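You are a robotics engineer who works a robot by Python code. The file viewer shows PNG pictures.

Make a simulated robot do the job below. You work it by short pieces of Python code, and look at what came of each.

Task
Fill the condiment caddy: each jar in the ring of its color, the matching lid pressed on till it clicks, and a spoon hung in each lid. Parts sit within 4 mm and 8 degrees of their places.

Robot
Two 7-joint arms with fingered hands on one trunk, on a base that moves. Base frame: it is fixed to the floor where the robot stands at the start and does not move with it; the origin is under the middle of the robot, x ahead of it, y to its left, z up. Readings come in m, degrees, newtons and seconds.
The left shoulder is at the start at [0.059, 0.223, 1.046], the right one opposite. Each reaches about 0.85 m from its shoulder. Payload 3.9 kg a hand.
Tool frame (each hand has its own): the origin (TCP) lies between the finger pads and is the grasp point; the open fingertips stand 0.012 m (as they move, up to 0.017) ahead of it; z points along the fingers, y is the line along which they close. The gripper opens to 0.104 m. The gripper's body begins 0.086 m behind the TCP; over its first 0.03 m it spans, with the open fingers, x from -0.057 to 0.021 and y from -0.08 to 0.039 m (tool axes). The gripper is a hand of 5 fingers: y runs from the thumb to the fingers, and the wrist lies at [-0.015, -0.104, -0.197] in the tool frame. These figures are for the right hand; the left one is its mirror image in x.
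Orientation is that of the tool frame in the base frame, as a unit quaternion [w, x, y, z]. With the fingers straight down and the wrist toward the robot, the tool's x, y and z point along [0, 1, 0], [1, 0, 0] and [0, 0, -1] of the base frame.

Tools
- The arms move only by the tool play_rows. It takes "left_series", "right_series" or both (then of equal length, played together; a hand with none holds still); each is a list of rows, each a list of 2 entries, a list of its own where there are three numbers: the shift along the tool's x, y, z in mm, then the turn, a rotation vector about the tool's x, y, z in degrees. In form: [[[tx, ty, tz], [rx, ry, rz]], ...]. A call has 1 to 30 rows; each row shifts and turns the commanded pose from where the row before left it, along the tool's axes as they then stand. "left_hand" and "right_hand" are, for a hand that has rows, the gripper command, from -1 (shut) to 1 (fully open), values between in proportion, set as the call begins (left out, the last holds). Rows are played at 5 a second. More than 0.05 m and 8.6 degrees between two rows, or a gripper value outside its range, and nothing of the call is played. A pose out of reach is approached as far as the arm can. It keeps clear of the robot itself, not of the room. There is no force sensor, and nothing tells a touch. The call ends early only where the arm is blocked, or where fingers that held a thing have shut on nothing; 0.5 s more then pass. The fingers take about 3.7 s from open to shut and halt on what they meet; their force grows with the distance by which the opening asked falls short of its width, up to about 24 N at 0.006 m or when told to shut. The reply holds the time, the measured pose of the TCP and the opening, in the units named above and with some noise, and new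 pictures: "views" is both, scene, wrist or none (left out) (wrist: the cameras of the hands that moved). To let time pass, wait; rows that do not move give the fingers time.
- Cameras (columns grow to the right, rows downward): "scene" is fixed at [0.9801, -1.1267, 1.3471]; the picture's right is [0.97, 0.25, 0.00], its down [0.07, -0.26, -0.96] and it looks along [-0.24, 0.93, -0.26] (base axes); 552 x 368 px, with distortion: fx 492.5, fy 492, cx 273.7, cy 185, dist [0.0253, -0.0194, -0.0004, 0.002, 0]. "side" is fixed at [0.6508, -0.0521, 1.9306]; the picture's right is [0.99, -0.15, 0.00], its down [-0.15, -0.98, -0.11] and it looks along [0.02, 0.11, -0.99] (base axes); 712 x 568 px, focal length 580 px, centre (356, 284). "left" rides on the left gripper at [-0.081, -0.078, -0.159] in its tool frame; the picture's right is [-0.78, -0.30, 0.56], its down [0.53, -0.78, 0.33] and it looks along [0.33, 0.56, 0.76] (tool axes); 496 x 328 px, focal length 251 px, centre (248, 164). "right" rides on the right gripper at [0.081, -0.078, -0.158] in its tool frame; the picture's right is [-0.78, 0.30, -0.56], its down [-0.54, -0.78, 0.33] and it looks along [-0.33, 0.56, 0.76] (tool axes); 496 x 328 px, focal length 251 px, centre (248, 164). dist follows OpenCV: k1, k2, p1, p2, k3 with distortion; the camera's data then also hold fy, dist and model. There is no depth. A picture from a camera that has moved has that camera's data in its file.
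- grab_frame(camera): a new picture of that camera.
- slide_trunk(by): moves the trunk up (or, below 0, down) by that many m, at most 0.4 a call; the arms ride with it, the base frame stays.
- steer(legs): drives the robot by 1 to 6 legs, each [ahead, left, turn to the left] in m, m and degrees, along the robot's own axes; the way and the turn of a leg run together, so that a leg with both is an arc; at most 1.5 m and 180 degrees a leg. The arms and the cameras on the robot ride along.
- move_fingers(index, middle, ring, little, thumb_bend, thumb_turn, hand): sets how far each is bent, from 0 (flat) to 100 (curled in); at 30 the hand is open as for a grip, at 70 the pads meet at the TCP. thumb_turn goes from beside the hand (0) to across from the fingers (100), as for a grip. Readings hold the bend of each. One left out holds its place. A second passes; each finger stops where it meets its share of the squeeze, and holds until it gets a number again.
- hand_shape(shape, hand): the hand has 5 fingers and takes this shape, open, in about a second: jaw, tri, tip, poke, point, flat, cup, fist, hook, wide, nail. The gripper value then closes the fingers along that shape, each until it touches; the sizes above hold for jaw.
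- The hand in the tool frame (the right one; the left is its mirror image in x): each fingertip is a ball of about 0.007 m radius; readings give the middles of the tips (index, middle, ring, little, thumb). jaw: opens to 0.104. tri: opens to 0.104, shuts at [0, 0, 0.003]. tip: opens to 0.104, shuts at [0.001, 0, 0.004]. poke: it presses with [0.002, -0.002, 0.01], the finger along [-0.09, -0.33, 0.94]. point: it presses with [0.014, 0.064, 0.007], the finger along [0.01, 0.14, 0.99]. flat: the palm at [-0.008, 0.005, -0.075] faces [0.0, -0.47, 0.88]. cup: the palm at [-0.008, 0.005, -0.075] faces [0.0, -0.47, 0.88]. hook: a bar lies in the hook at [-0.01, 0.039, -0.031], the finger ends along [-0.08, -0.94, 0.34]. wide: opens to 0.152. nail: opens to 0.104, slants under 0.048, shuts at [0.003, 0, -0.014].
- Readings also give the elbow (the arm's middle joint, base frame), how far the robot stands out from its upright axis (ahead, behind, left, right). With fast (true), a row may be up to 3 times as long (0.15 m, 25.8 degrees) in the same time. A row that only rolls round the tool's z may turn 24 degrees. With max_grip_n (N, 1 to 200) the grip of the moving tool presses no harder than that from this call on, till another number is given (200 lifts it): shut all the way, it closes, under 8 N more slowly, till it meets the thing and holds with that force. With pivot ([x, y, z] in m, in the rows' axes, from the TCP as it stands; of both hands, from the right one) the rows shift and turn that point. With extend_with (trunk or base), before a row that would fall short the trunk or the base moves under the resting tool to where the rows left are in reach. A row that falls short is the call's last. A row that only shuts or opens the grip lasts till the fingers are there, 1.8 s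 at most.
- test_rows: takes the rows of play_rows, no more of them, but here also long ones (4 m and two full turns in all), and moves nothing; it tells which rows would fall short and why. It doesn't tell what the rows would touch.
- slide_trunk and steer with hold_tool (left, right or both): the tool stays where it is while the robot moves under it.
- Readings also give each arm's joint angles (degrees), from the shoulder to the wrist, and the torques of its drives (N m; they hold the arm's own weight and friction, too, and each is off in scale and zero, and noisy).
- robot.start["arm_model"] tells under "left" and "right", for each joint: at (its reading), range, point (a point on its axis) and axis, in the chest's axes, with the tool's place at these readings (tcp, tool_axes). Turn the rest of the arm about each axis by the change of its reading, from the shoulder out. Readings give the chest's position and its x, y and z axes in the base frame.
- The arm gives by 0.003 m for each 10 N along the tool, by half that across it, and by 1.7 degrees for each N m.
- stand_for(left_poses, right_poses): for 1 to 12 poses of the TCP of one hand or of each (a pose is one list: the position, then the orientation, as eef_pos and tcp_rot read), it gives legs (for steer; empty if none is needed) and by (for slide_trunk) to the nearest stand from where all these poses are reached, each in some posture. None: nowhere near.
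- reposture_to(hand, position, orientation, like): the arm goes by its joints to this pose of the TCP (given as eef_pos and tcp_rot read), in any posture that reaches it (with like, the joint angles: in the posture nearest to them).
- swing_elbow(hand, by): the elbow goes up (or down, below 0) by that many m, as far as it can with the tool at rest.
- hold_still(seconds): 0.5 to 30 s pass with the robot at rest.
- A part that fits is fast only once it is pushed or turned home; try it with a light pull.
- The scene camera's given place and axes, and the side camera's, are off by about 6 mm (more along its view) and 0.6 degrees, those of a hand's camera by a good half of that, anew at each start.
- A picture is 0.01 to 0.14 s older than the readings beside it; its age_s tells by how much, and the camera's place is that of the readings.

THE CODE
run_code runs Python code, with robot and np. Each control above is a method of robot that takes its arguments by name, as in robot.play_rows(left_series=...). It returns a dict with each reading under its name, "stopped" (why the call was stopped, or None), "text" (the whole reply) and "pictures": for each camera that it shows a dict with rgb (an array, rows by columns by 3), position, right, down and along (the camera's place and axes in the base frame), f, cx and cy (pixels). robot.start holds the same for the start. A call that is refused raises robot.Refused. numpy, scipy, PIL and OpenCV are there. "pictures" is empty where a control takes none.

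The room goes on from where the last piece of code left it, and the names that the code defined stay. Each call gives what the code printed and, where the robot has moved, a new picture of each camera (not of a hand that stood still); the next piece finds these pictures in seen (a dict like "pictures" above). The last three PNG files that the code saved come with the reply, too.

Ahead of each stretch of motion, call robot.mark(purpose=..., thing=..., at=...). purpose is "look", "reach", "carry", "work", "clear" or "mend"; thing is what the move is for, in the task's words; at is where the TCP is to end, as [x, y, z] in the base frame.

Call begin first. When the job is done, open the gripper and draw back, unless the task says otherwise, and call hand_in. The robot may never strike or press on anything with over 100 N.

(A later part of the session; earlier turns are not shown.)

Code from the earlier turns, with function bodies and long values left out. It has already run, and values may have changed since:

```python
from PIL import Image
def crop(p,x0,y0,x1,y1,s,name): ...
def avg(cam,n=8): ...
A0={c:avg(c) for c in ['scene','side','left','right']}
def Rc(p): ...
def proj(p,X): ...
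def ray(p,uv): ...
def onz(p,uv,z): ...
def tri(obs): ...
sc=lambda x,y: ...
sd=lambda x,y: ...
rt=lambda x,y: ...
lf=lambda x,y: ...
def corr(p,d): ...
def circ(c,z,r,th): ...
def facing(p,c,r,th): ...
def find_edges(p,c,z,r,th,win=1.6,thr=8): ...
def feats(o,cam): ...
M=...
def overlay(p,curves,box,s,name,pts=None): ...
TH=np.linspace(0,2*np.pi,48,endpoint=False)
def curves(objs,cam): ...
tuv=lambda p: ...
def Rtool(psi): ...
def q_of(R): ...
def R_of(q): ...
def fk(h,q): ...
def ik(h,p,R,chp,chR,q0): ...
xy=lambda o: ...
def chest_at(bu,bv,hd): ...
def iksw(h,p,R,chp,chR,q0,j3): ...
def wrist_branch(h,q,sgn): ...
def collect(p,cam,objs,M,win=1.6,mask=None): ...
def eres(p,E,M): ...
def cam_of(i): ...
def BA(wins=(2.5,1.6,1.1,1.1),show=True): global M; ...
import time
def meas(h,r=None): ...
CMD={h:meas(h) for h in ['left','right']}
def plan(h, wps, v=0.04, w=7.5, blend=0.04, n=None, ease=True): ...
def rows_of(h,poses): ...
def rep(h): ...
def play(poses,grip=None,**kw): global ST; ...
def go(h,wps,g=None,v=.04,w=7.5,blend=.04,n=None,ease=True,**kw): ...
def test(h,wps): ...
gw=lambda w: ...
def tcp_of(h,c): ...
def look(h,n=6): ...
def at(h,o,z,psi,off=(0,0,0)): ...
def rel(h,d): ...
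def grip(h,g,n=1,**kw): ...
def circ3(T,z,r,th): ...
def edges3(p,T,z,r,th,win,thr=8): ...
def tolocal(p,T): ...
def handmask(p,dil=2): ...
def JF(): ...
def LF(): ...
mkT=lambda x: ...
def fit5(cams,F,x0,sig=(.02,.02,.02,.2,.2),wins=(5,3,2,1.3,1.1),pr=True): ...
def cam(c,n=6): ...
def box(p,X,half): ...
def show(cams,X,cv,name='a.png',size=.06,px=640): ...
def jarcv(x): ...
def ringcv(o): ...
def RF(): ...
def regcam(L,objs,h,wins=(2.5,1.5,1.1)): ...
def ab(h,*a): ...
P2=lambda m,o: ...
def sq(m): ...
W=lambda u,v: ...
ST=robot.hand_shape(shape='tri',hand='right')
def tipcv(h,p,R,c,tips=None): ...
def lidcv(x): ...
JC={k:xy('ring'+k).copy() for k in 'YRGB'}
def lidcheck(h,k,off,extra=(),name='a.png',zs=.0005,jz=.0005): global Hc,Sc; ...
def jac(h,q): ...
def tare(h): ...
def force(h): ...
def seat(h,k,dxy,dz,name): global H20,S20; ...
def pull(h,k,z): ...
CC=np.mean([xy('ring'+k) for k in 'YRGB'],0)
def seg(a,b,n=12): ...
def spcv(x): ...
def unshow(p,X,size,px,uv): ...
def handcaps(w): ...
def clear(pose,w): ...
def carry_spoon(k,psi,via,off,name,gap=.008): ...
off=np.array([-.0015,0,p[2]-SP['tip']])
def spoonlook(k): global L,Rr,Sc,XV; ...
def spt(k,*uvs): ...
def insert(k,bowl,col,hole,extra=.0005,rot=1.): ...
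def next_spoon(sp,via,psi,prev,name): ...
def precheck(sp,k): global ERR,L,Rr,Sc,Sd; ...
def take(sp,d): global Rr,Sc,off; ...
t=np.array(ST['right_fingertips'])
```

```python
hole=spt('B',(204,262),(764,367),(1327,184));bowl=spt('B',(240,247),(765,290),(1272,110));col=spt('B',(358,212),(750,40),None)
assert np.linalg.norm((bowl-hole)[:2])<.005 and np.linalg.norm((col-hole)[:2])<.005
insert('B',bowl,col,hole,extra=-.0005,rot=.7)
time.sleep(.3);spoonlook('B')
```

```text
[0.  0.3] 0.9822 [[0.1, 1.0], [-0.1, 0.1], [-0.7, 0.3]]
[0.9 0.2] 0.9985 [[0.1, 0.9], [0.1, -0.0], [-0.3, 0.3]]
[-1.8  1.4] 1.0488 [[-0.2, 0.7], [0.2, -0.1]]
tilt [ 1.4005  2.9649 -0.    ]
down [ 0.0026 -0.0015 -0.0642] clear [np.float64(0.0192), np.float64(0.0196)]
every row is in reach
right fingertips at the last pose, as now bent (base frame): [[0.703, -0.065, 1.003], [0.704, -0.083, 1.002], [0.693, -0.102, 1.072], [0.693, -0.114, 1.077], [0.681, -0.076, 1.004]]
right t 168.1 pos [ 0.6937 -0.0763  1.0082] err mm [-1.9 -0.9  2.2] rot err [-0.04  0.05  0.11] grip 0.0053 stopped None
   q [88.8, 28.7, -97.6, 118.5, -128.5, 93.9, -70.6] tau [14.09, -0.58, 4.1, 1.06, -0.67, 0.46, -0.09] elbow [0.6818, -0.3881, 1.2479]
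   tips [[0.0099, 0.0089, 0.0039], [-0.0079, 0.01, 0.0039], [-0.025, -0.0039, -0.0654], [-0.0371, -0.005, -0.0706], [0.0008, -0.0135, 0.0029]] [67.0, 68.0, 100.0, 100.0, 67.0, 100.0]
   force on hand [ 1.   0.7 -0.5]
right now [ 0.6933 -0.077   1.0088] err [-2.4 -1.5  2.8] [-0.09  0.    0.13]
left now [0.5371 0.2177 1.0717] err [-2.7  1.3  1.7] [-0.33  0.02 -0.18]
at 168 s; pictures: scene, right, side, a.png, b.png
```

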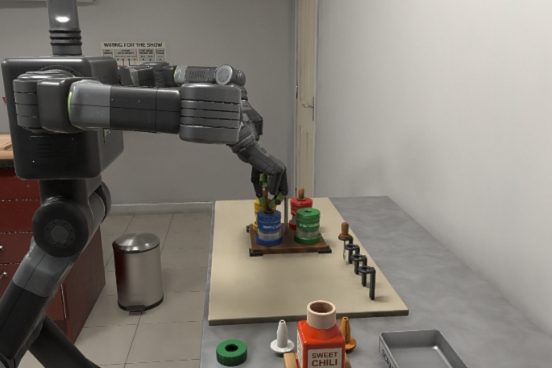

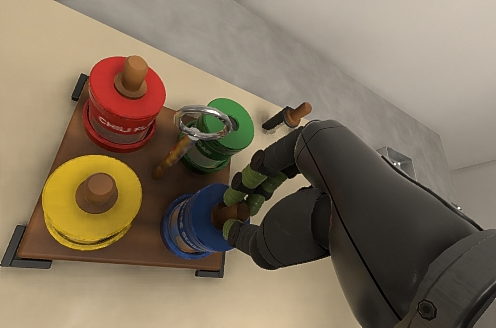

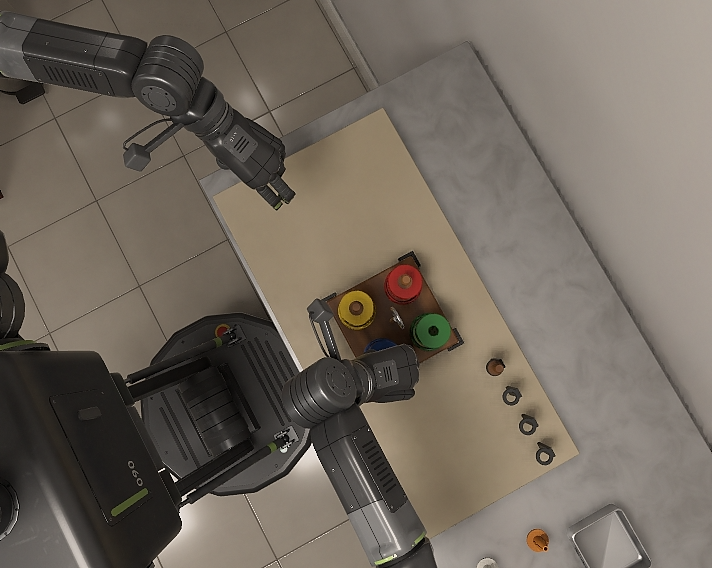

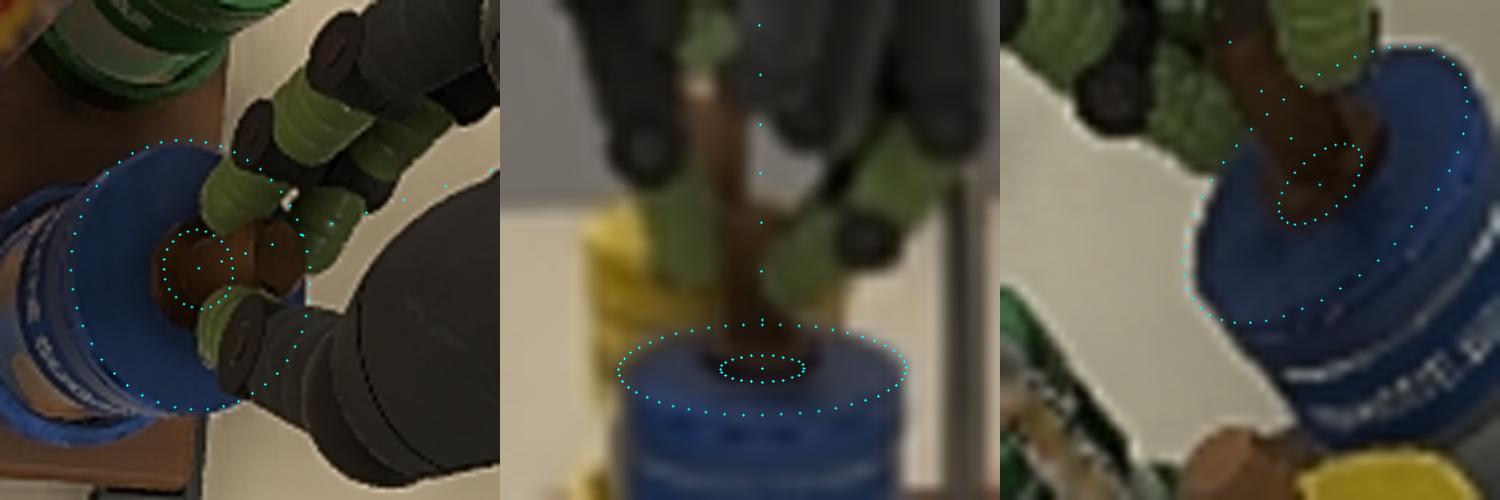

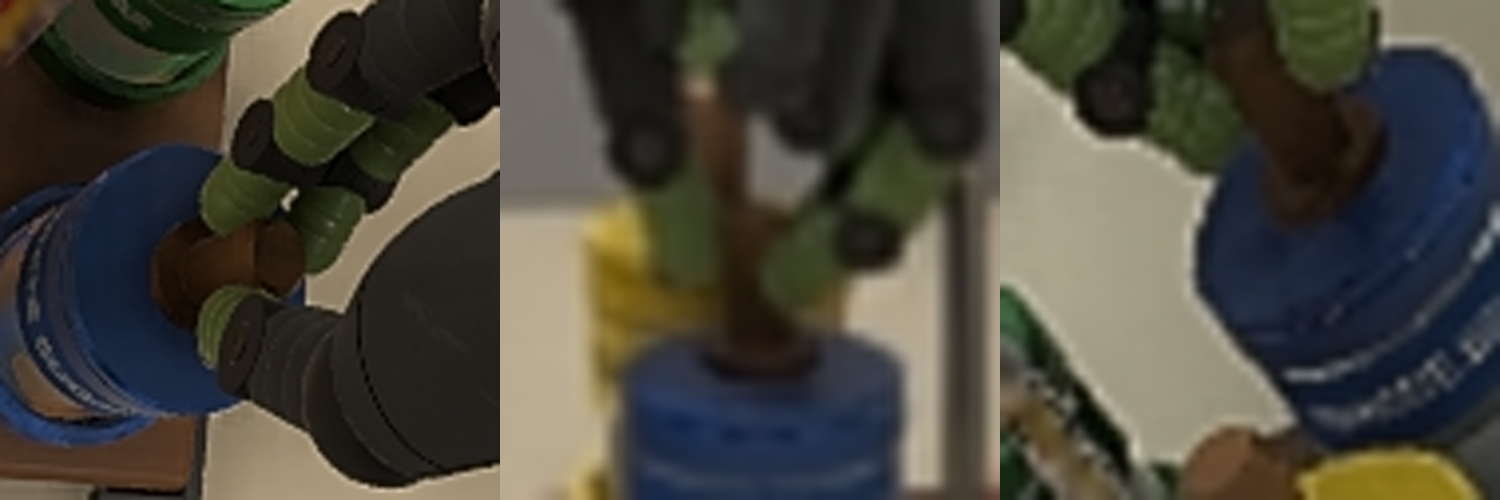

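```python
next_spoon('sp1',[(0,-.095,-10)],8,'spoon in the blue lid','spoon for the green jar')
```

```text
9 min clear 0.021318550099841665
every row is in reach
right fingertips at the last pose, as now bent (base frame): [[0.875, -0.107, 1.078], [0.884, -0.122, 1.078], [0.88, -0.144, 1.147], [0.885, -0.155, 1.153], [0.86, -0.126, 1.079]]
right t 169.8 pos [ 0.6936 -0.0768  1.0079] err mm [-2.  -1.4  1.9] rot err [-0.04  0.05  0.11] grip 0.0332 stopped None
   q [88.8, 28.8, -97.7, 118.5, -128.5, 93.9, -70.6] tau [14.77, -0.7, 4.78, 0.65, -0.78, 0.47, -0.11] elbow [0.6812, -0.3927, 1.2479]
   tips [[0.0086, 0.0224, 0.0043], [-0.008, 0.023, 0.004], [-0.0244, -0.0082, -0.0559], [-0.0371, -0.0082, -0.0623], [0.0001, -0.0237, 0.0026]] [57.0, 58.0, 96.0, 96.0, 57.0, 100.0]
right t 172.0 pos [ 0.8723 -0.1187  1.0088] err mm [-0.9  1.2  2.8] rot err [-0.14  0.22  0.15] grip 0.0332 stopped None
   q [88.3, 41.0, -96.1, 90.9, -120.0, 57.1, -127.6] tau [16.39, 0.29, 5.35, 0.59, -0.66, -0.26, -0.06] elbow [0.6677, -0.4604, 1.2458]
   tips [[0.0086, 0.0224, 0.0043], [-0.008, 0.023, 0.004], [-0.0256, -0.0075, -0.0562], [-0.0371, -0.0082, -0.0623], [0.0001, -0.0237, 0.0026]] [57.0, 58.0, 95.0, 96.0, 56.0, 100.0]
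at 172 s; pictures: scene, right, side
```

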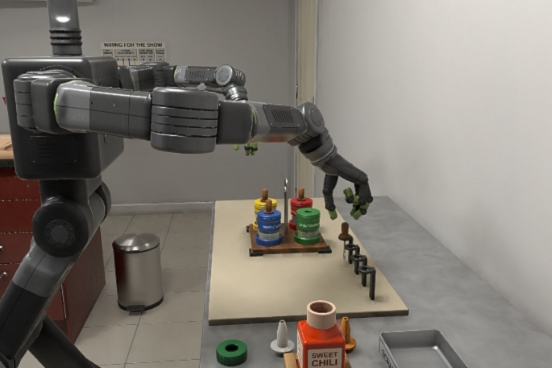

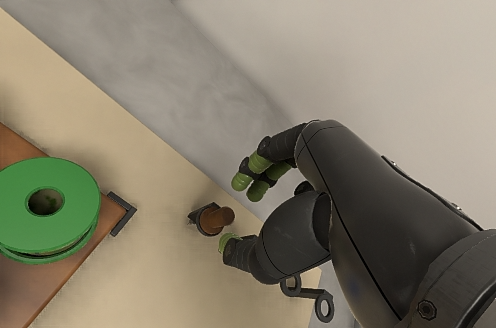

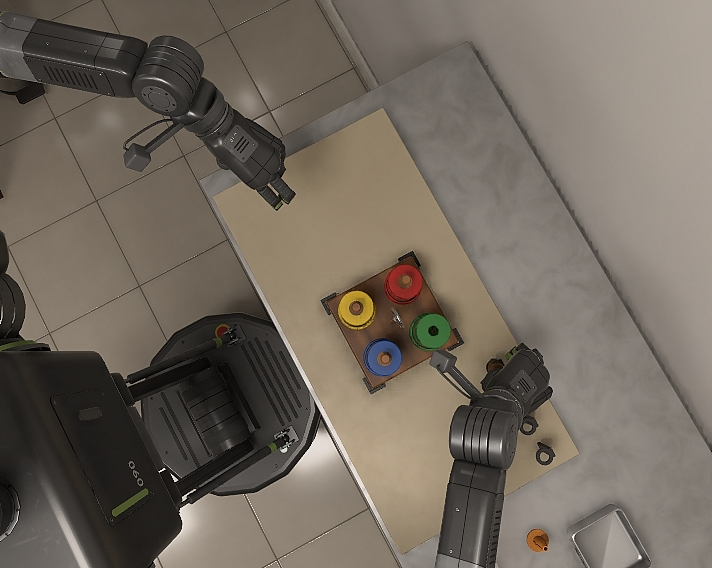

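```python
precheck('sp1','B')
```

```text
right now [ 0.8735 -0.1181  1.0084] err [0.3 1.7 2.4] [-0.14  0.33  0.2 ]
left now [0.5373 0.2174 1.0718] err [-2.5  1.   1.8] [-0.31  0.05 -0.16]
hand-spoon [-1.0755  0.5517] 1.0085124966670875
at 172 s; pictures: a.png, b.png
```

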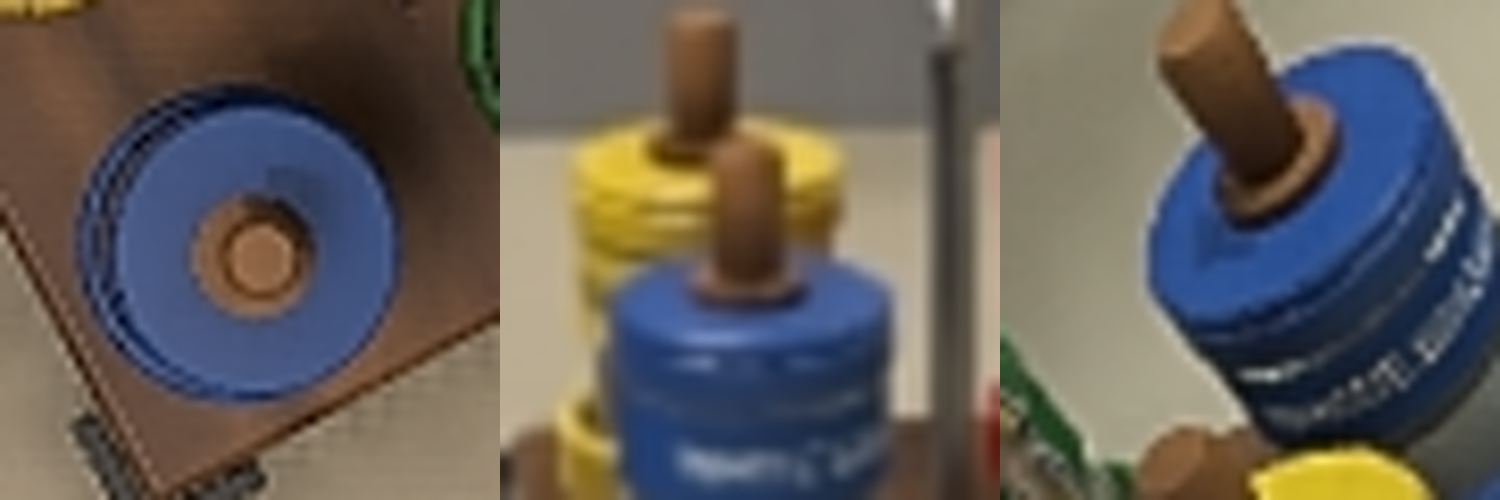

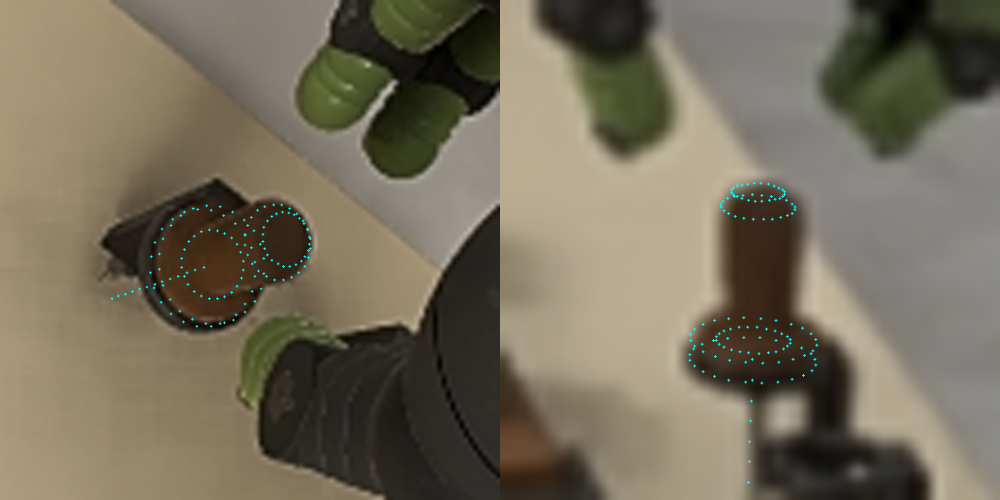

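```python
take('sp1',[.0017,.0012,-.0235])
t=np.array(ST['right_fingertips']);assert .004<ST['right_grip_width']<.014 and t[4,1]<-.0095
carry_spoon('G',20,[],np.array([-.0005,.001,off[2]]),'spoon for the green jar')
```

```text
right t 173.2 pos [ 0.8746 -0.1188  0.9845] err mm [-0.3 -0.1  2. ] rot err [-0.14  0.22  0.15] grip 0.0332 stopped None
   q [85.9, 40.5, -96.8, 89.8, -122.5, 55.0, -126.5] tau [17.14, 0.25, 5.59, 0.77, -0.63, -0.18, -0.05] elbow [0.6699, -0.4553, 1.2353]
   tips [[0.0086, 0.0224, 0.0043], [-0.008, 0.023, 0.004], [-0.0256, -0.0075, -0.0562], [-0.0371, -0.0082, -0.0623], [0.0001, -0.0237, 0.0026]] [57.0, 58.0, 95.0, 96.0, 56.0, 100.0]
right t 175.1 pos [ 0.8745 -0.1185  0.9849] err mm [-0.4  0.2  2.4] rot err [-0.1   0.06 -0.01] grip 0.0099 stopped None
   q [85.9, 40.5, -96.8, 89.9, -122.5, 55.0, -126.4] tau [16.9, 0.35, 5.55, 0.69, -0.54, -0.19, -0.11] elbow [0.6699, -0.4553, 1.2353]
   tips [[0.0089, 0.0094, 0.0043], [-0.0084, 0.0075, 0.0033], [-0.0245, -0.0069, -0.0607], [-0.0352, -0.0077, -0.0661], [-0.0001, -0.0143, 0.0017]] [68.0, 70.0, 98.0, 99.0, 64.0, 100.0]
right now [ 0.875  -0.1161  0.9853] err [0.1 2.6 2.8] [-0.14  0.15  0.18]
off [-0.0011 -0.0012  0.0816]
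13 min clear 0.041933920414747784
every row is in reach
right fingertips at the last pose, as now bent (base frame): [[0.779, -0.031, 1.008], [0.789, -0.046, 1.008], [0.788, -0.068, 1.072], [0.795, -0.077, 1.078], [0.767, -0.053, 1.01]]
right t 178.2 pos [ 0.7756 -0.0433  1.074 ] err mm [-3.5  0.5  3. ] rot err [-0.   -0.    0.31] grip 0.0094 stopped None
   q [95.0, 35.2, -93.4, 103.3, -115.9, 64.9, -125.0] tau [15.84, -0.07, 5.62, 0.15, -0.67, -0.21, -0.06] elbow [0.6747, -0.427, 1.2823]
   tips [[0.0089, 0.0094, 0.0043], [-0.0078, 0.0081, 0.0036], [-0.0253, -0.0037, -0.0651], [-0.0371, -0.0052, -0.0712], [-0.0001, -0.0143, 0.0017]] [68.0, 70.0, 100.0, 100.0, 64.0, 100.0]
at 178 s; pictures: scene, right, side, c.png
```

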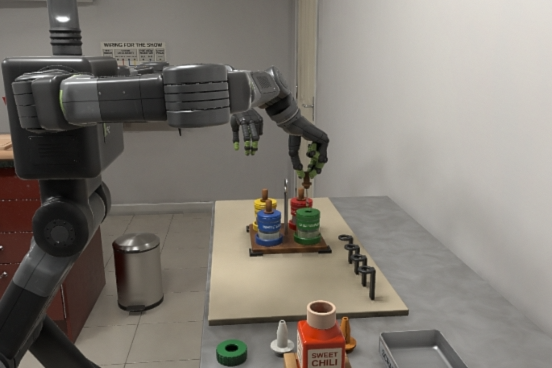

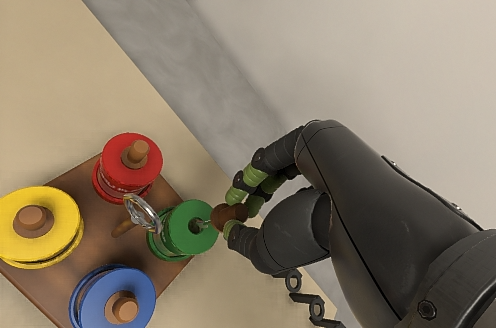

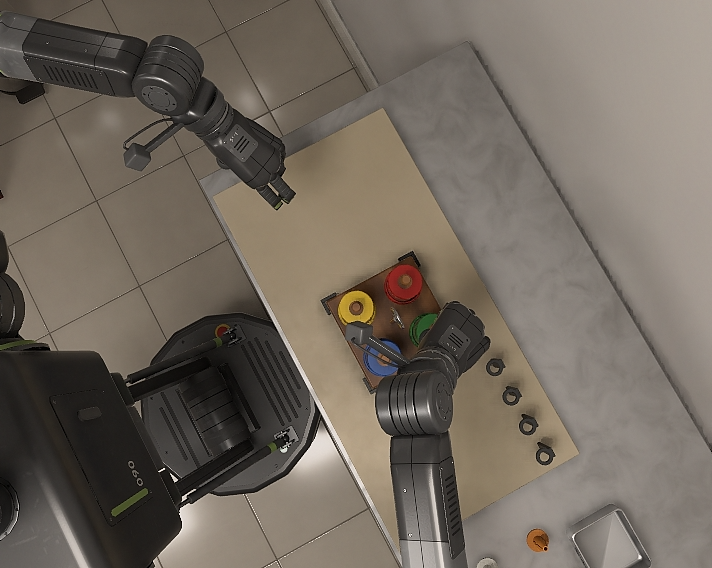

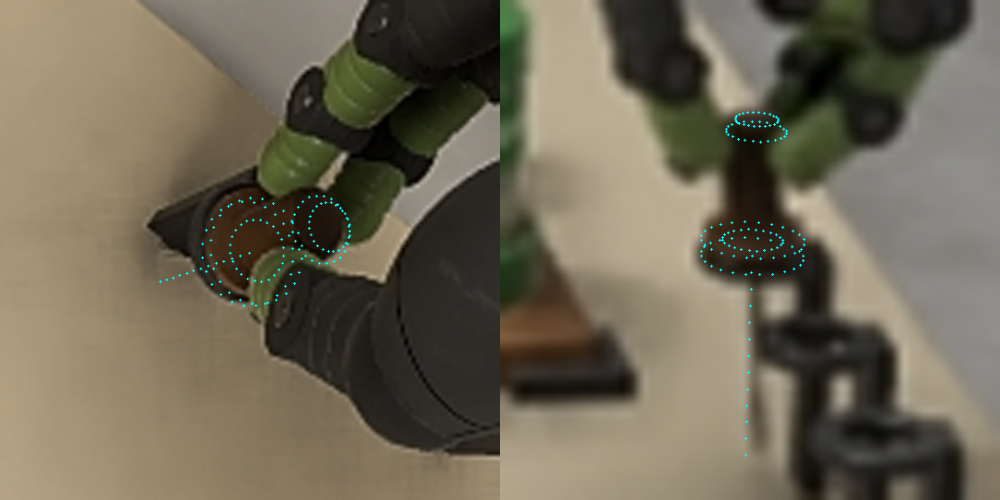

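```python
spoonlook('G')
```

```text
right now [ 0.776  -0.0431  1.0748] err [-3.1  0.8  3.8] [-0.11 -0.09  0.3 ]
left now [0.5375 0.2176 1.0717] err [-2.3  1.2  1.7] [-0.33  0.06 -0.15]
at 178 s; pictures: a.png, b.png
```

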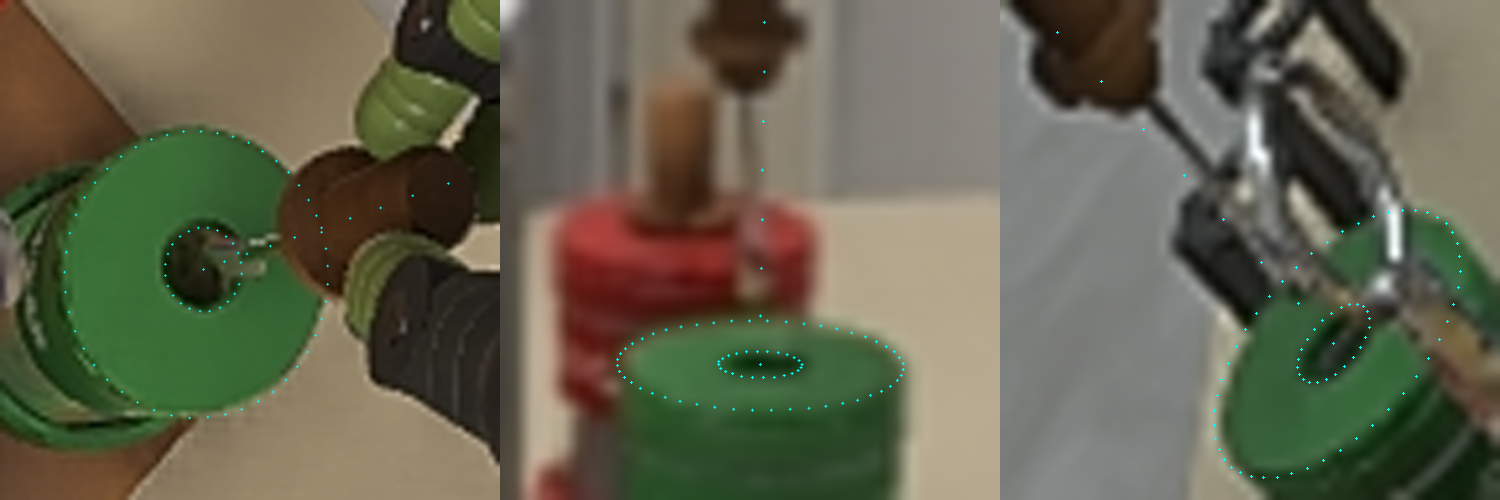

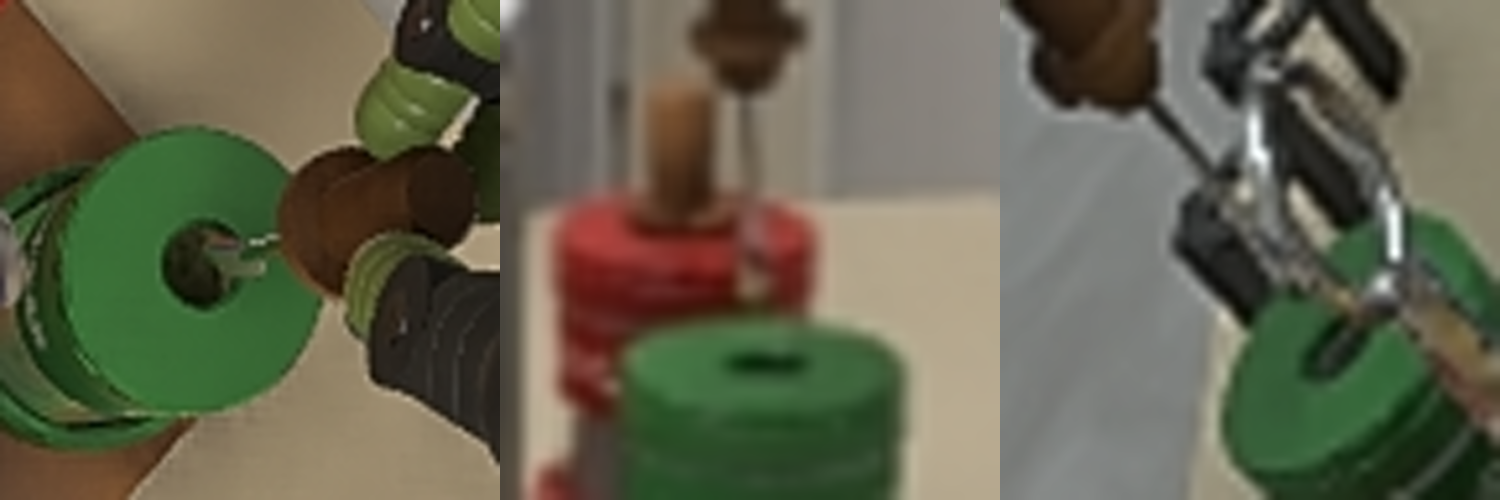

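```python
hole=spt('G',(201,264),(763,363),(1337,344));bowl=spt('G',(236,258),(754,277),None);col=spt('G',(343,220),(748,33),(1098,45))
assert np.linalg.norm((bowl-hole)[:2])<.006 and np.linalg.norm((col-hole)[:2])<.006
insert('G',bowl,col,hole-[.0008,-.0005,0],extra=-.001,rot=.7)
time.sleep(.3);spoonlook('G')
```

```text
[-0.1  0.7] 0.9821 [[0.2, 0.4], [-0.2, 0.1], [-0.4, 0.3]]
[-1.4  0.1] 1.0002 [[-0.1, 0.0], [0.0, -0.0]]
[-4.7  0.5] 1.0487 [[0.6, -0.1], [-0.6, 0.4], [-0.8, 0.1]]
tilt [ 0.4105  3.8342 -0.    ]
down [ 0.0049  0.0006 -0.0637] clear [np.float64(0.0305), np.float64(0.03)]
every row is in reach
right fingertips at the last pose, as now bent (base frame): [[0.784, -0.03, 1.004], [0.793, -0.044, 1.004], [0.799, -0.066, 1.074], [0.806, -0.075, 1.078], [0.772, -0.053, 1.007]]
right t 180.2 pos [ 0.7833 -0.0415  1.0094] err mm [-0.8  1.7  2.1] rot err [ 0.06 -0.06  0.2 ] grip 0.0094 stopped None
   q [88.1, 34.5, -95.7, 99.3, -119.8, 58.8, -125.3] tau [14.93, -0.44, 4.38, 0.37, -0.64, -0.06, -0.08] elbow [0.6742, -0.4194, 1.2425]
   tips [[0.0086, 0.0091, 0.0039], [-0.0077, 0.0089, 0.0039], [-0.0253, -0.0037, -0.0651], [-0.0371, -0.0052, -0.0712], [-0.0001, -0.0143, 0.0017]] [68.0, 70.0, 100.0, 100.0, 64.0, 100.0]
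   force on hand [-0.2 -0.3  2.6]
right now [ 0.7822 -0.0406  1.0084] err [-1.9  2.7  1.1] [ 0.1  -0.    0.22]
left now [0.5368 0.2177 1.072 ] err [-3.   1.3  2. ] [-0.32  0.01 -0.14]
at 180 s; pictures: scene, right, side, a.png, b.png
```

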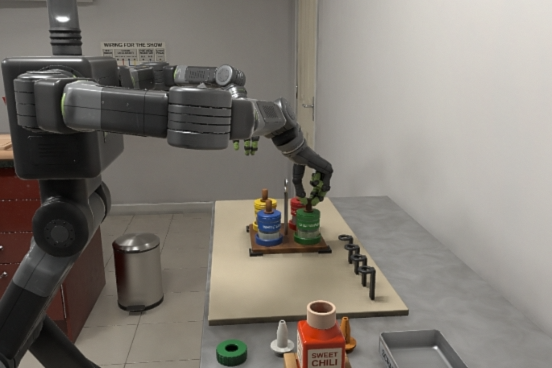

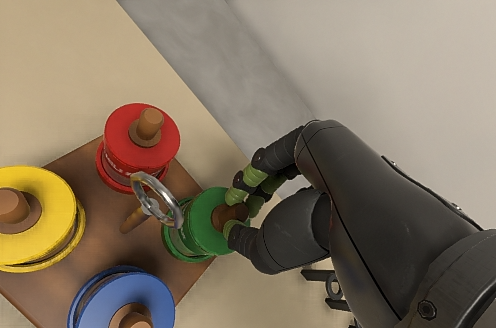

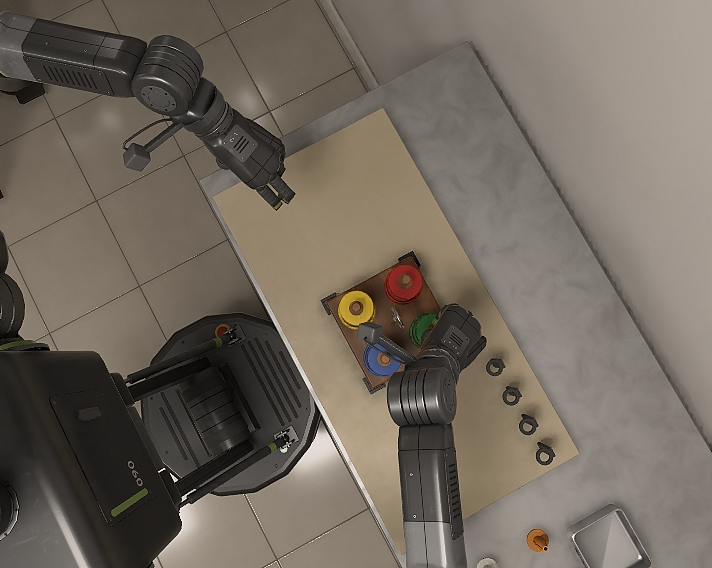

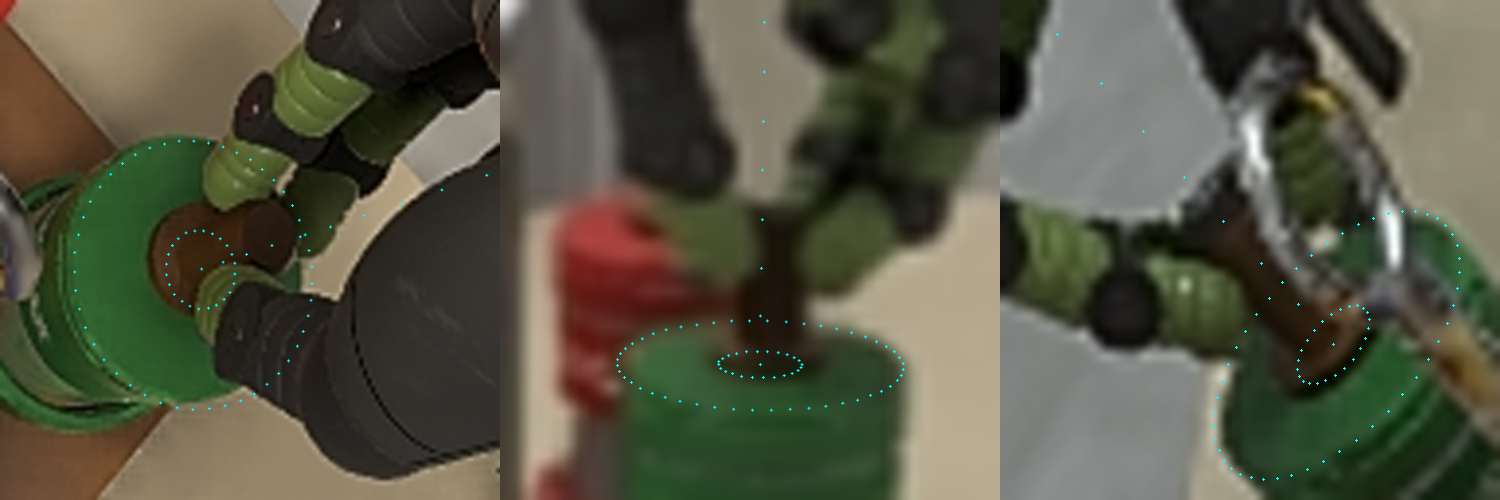

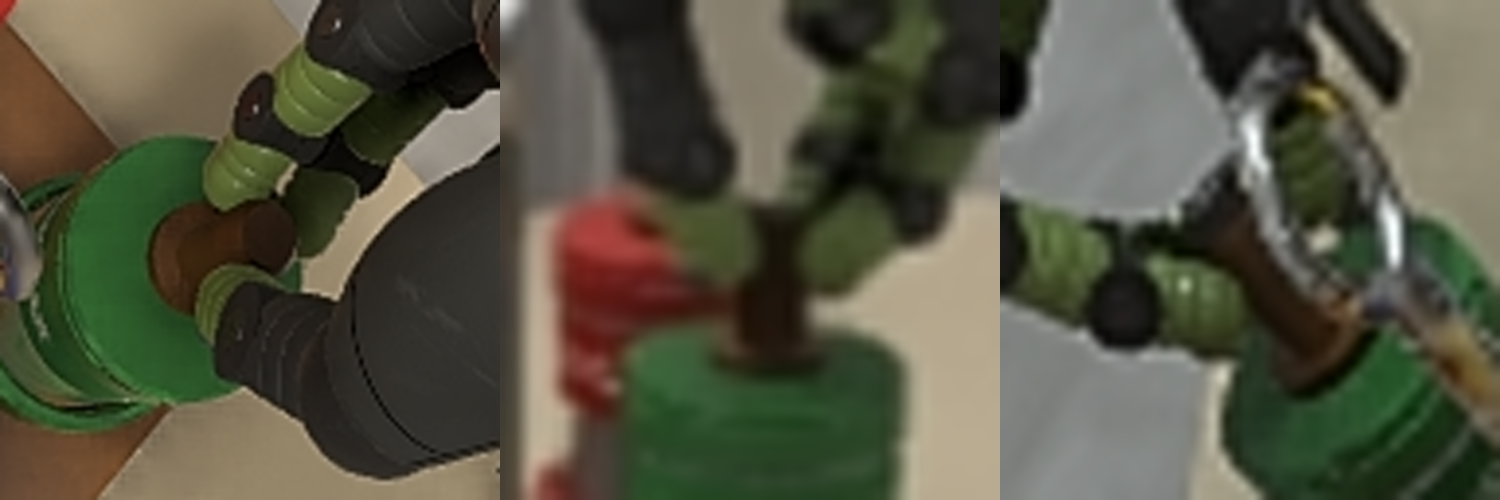

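```python
wp=[rel('right',[0,0,.05]),at('right',W(.03,-.12),1.085,15),at('right',W(-.07,-.26),1.12,10)]
ps=plan('right',wp,blend=.025,v=.036)
print(min(clear(q,.07)[0] for q in ps))
r=test('right',ps);assert 'every row is in reach' in r['text']
robot.mark(purpose="clear",thing="spoon in the green lid",at=wp[-1][0].tolist())
grip('right',gw(.034))
play({'right':ps,'left':[CMD['left']]},{'right':1,'left':1})
```

```text
0.031907228941273416
every row is in reach
right fingertips at the last pose, as now bent (base frame): [[0.745, -0.272, 1.117], [0.753, -0.287, 1.118], [0.751, -0.308, 1.187], [0.756, -0.319, 1.192], [0.73, -0.292, 1.119]]
right t 181.9 pos [ 0.7829 -0.0429  1.0084] err mm [-1.2  0.3  1.1] rot err [0.   0.09 0.31] grip 0.035 stopped None
   q [88.0, 34.5, -95.7, 99.4, -119.9, 58.8, -125.2] tau [16.86, 0.08, 5.79, 0.59, -0.61, -0.22, -0.12] elbow [0.6783, -0.4223, 1.2451]
   tips [[0.0094, 0.024, 0.0036], [-0.0084, 0.0237, 0.0037], [-0.0253, -0.0061, -0.056], [-0.0366, -0.0085, -0.0633], [-0.0002, -0.0251, 0.0026]] [57.0, 57.0, 95.0, 97.0, 56.0, 100.0]
right t 185.1 pos [ 0.7434 -0.2857  1.122 ] err mm [ 0.1 -1.5  2. ] rot err [0.02 0.26 0.25] grip 0.1034 stopped None
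   q [101.5, 78.1, -89.3, 127.9, -105.0, 69.9, -136.9] tau [8.54, -2.97, 4.72, -0.46, -0.59, -0.32, -0.1] elbow [0.5442, -0.6262, 1.2775]
   tips [[0.0084, 0.058, 0.0026], [-0.0081, 0.0589, 0.0036], [-0.0256, -0.007, -0.0554], [-0.0361, -0.0086, -0.0611], [-0.0003, -0.0591, 0.0017]] [30.0, 30.0, 95.0, 96.0, 30.0, 97.0]
left t 185.1 pos [0.539  0.2161 1.0723] err mm [-0.8 -0.3  2.3] rot err [-0.21 -0.09 -0.23] grip 0.0985 stopped None
   q [100.2, 76.2, -99.1, 116.5, 110.5, -56.4, -30.7] tau [9.87, -3.01, 7.38, 0.64, 0.24, 0.85, 0.02] elbow [0.1829, 0.3881, 1.2684]
   tips [[-0.009, 0.0587, 0.0031], [0.0093, 0.0588, 0.0039], [0.0253, -0.0081, -0.056], [0.0364, -0.0079, -0.0625], [0.0, -0.0602, 0.0009]] [30.0, 30.0, 95.0, 96.0, 34.0, 98.0]
at 185 s; pictures: scene, right, left, side
```

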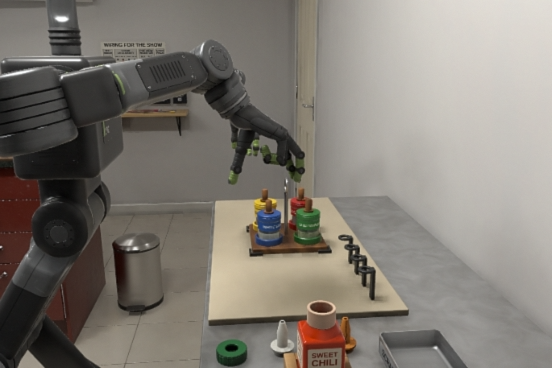

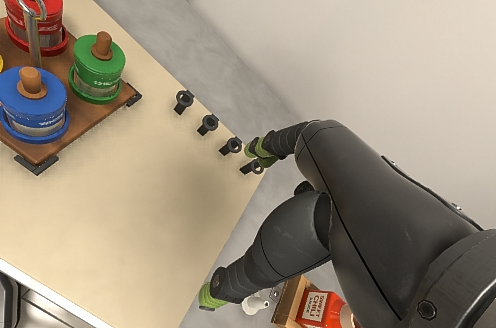

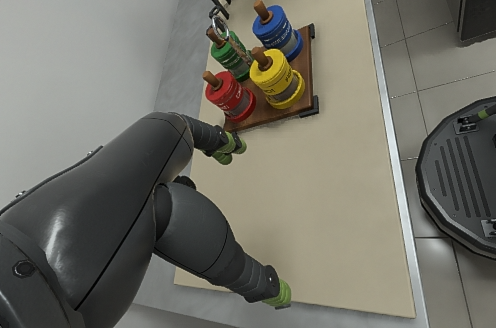

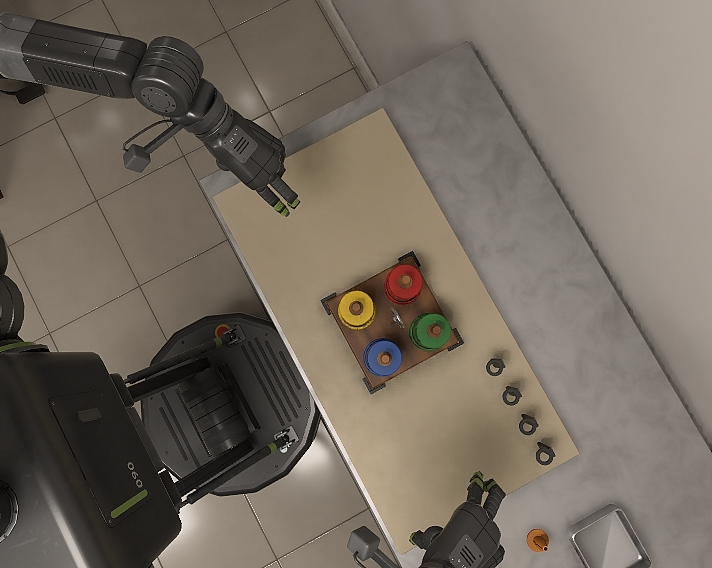

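```python
Rr=cam('right');Sc=cam('scene');L=cam('left');Sd=cam('side');cv=[]
for k in 'YRGB':
    xb=fit5([Sd,Sc,Rr,L],[LF()[0]],[*JC[k],.970,0,0],sig=(.003,.003,.003,.02,.02),wins=(2,1.1));print(k,((xb[:2]-xy('ring'+k))*1000).round(1))
    cv+=spcv(np.r_[xb[:2],.9822+.034,0,0])[:5:3]+[circ(xy('ring'+k),M['ringz0'],M['ringR'],TH)]
X=np.r_[CC,.97]
show([Sd,Sc],X,cv,'a.png',size=.115,px=760);show([Rr,L],X,cv,'b.png',size=.115,px=760)
Image.fromarray(np.hstack([A0['side']['rgb'][:,190:],Sd['rgb'][:,190:]])).save('c.png')
```

```text
right now [ 0.7433 -0.285   1.1209] err [-0.  -0.9  0.9] [0.03 0.32 0.26]
left now [0.5377 0.2156 1.0714] err [-2.1 -0.9  1.4] [-0.24 -0.1  -0.16]
fit [0.6601 0.0123 0.9702] tilt [-0.   0.4] sd [0.4 0.4 0.5] [1.  0.9] n 81 med 0.28
Y [-1.1  0.6]
fit [0.7462 0.0431 0.9696] tilt [-0.2  0.3] sd [0.4 0.3 0.5] [0.9 1. ] n 85 med 0.26
R [-1.5  0.2]
fit [ 0.7792 -0.0435  0.97  ] tilt [0.4 0.3] sd [0.3 0.3 0.3] [0.8 0.9] n 112 med 0.2
G [0.3 0.1]
fit [ 0.6931 -0.0751  0.9703] tilt [-0.   0.4] sd [0.2 0.2 0.3] [0.8 0.9] n 120 med 0.25
B [ 0.6 -0.4]
at 185 s; pictures: a.png, b.png, c.png
```

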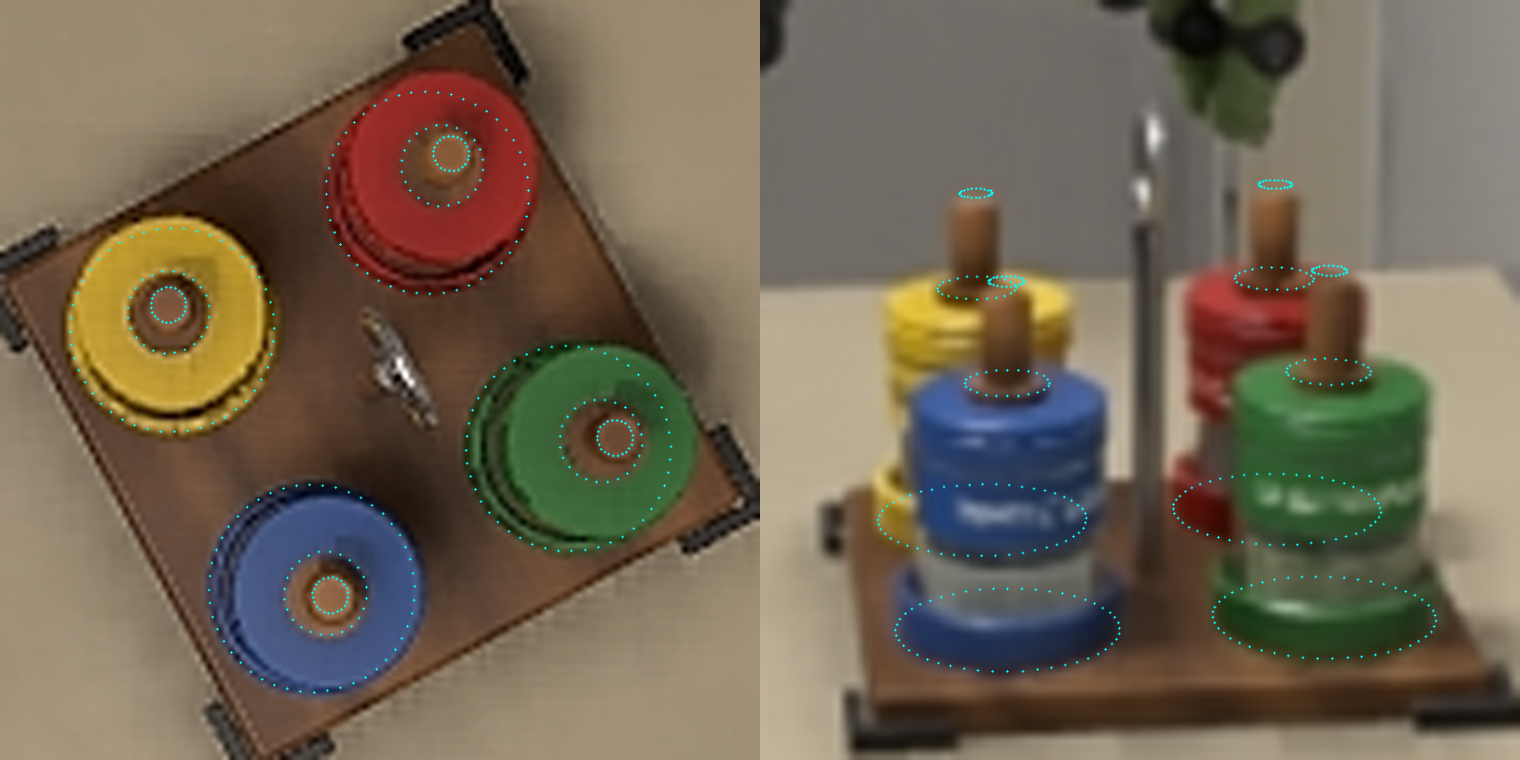

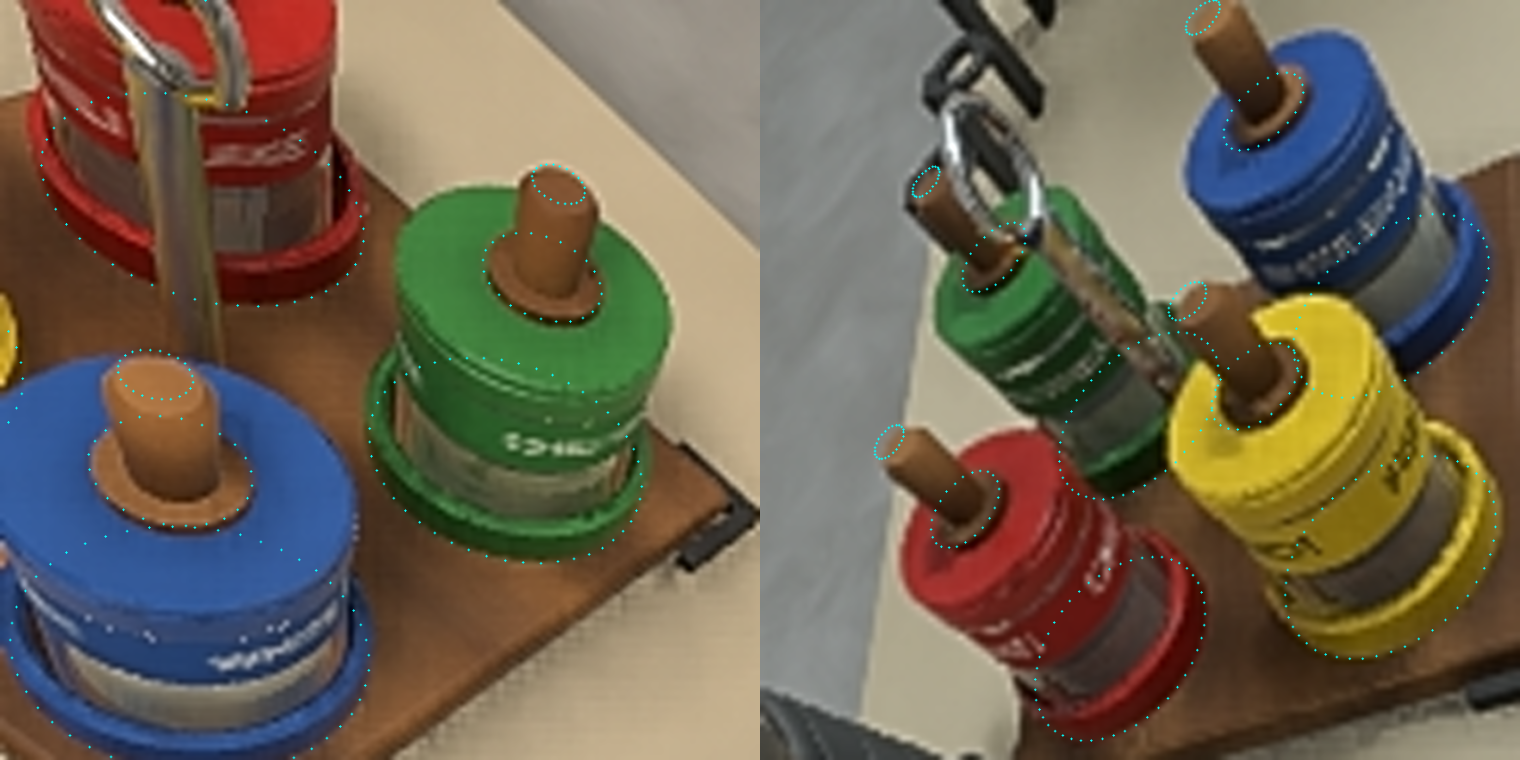

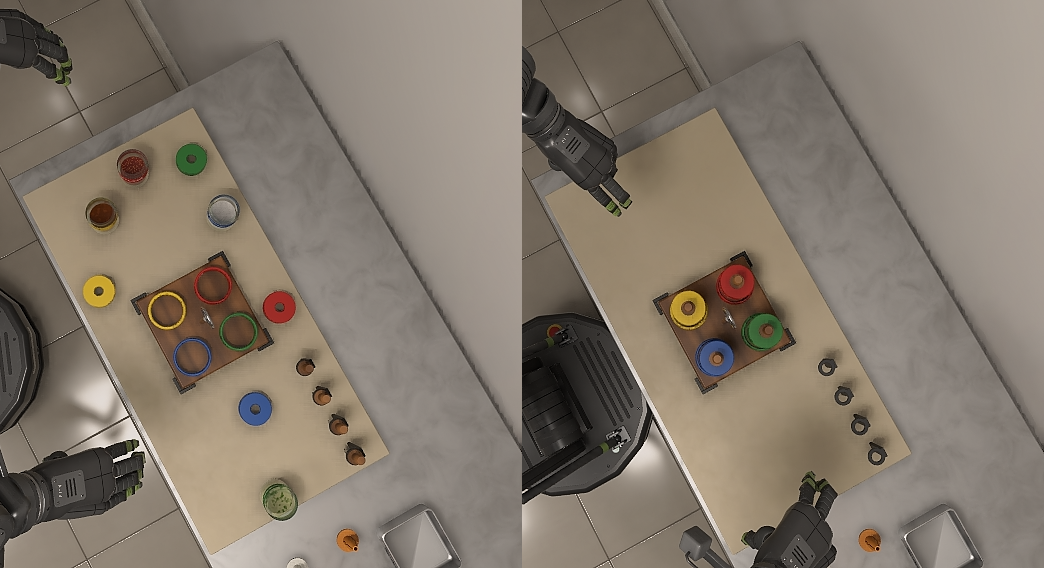

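Request:
hand_in()

```text
Handed in.
```

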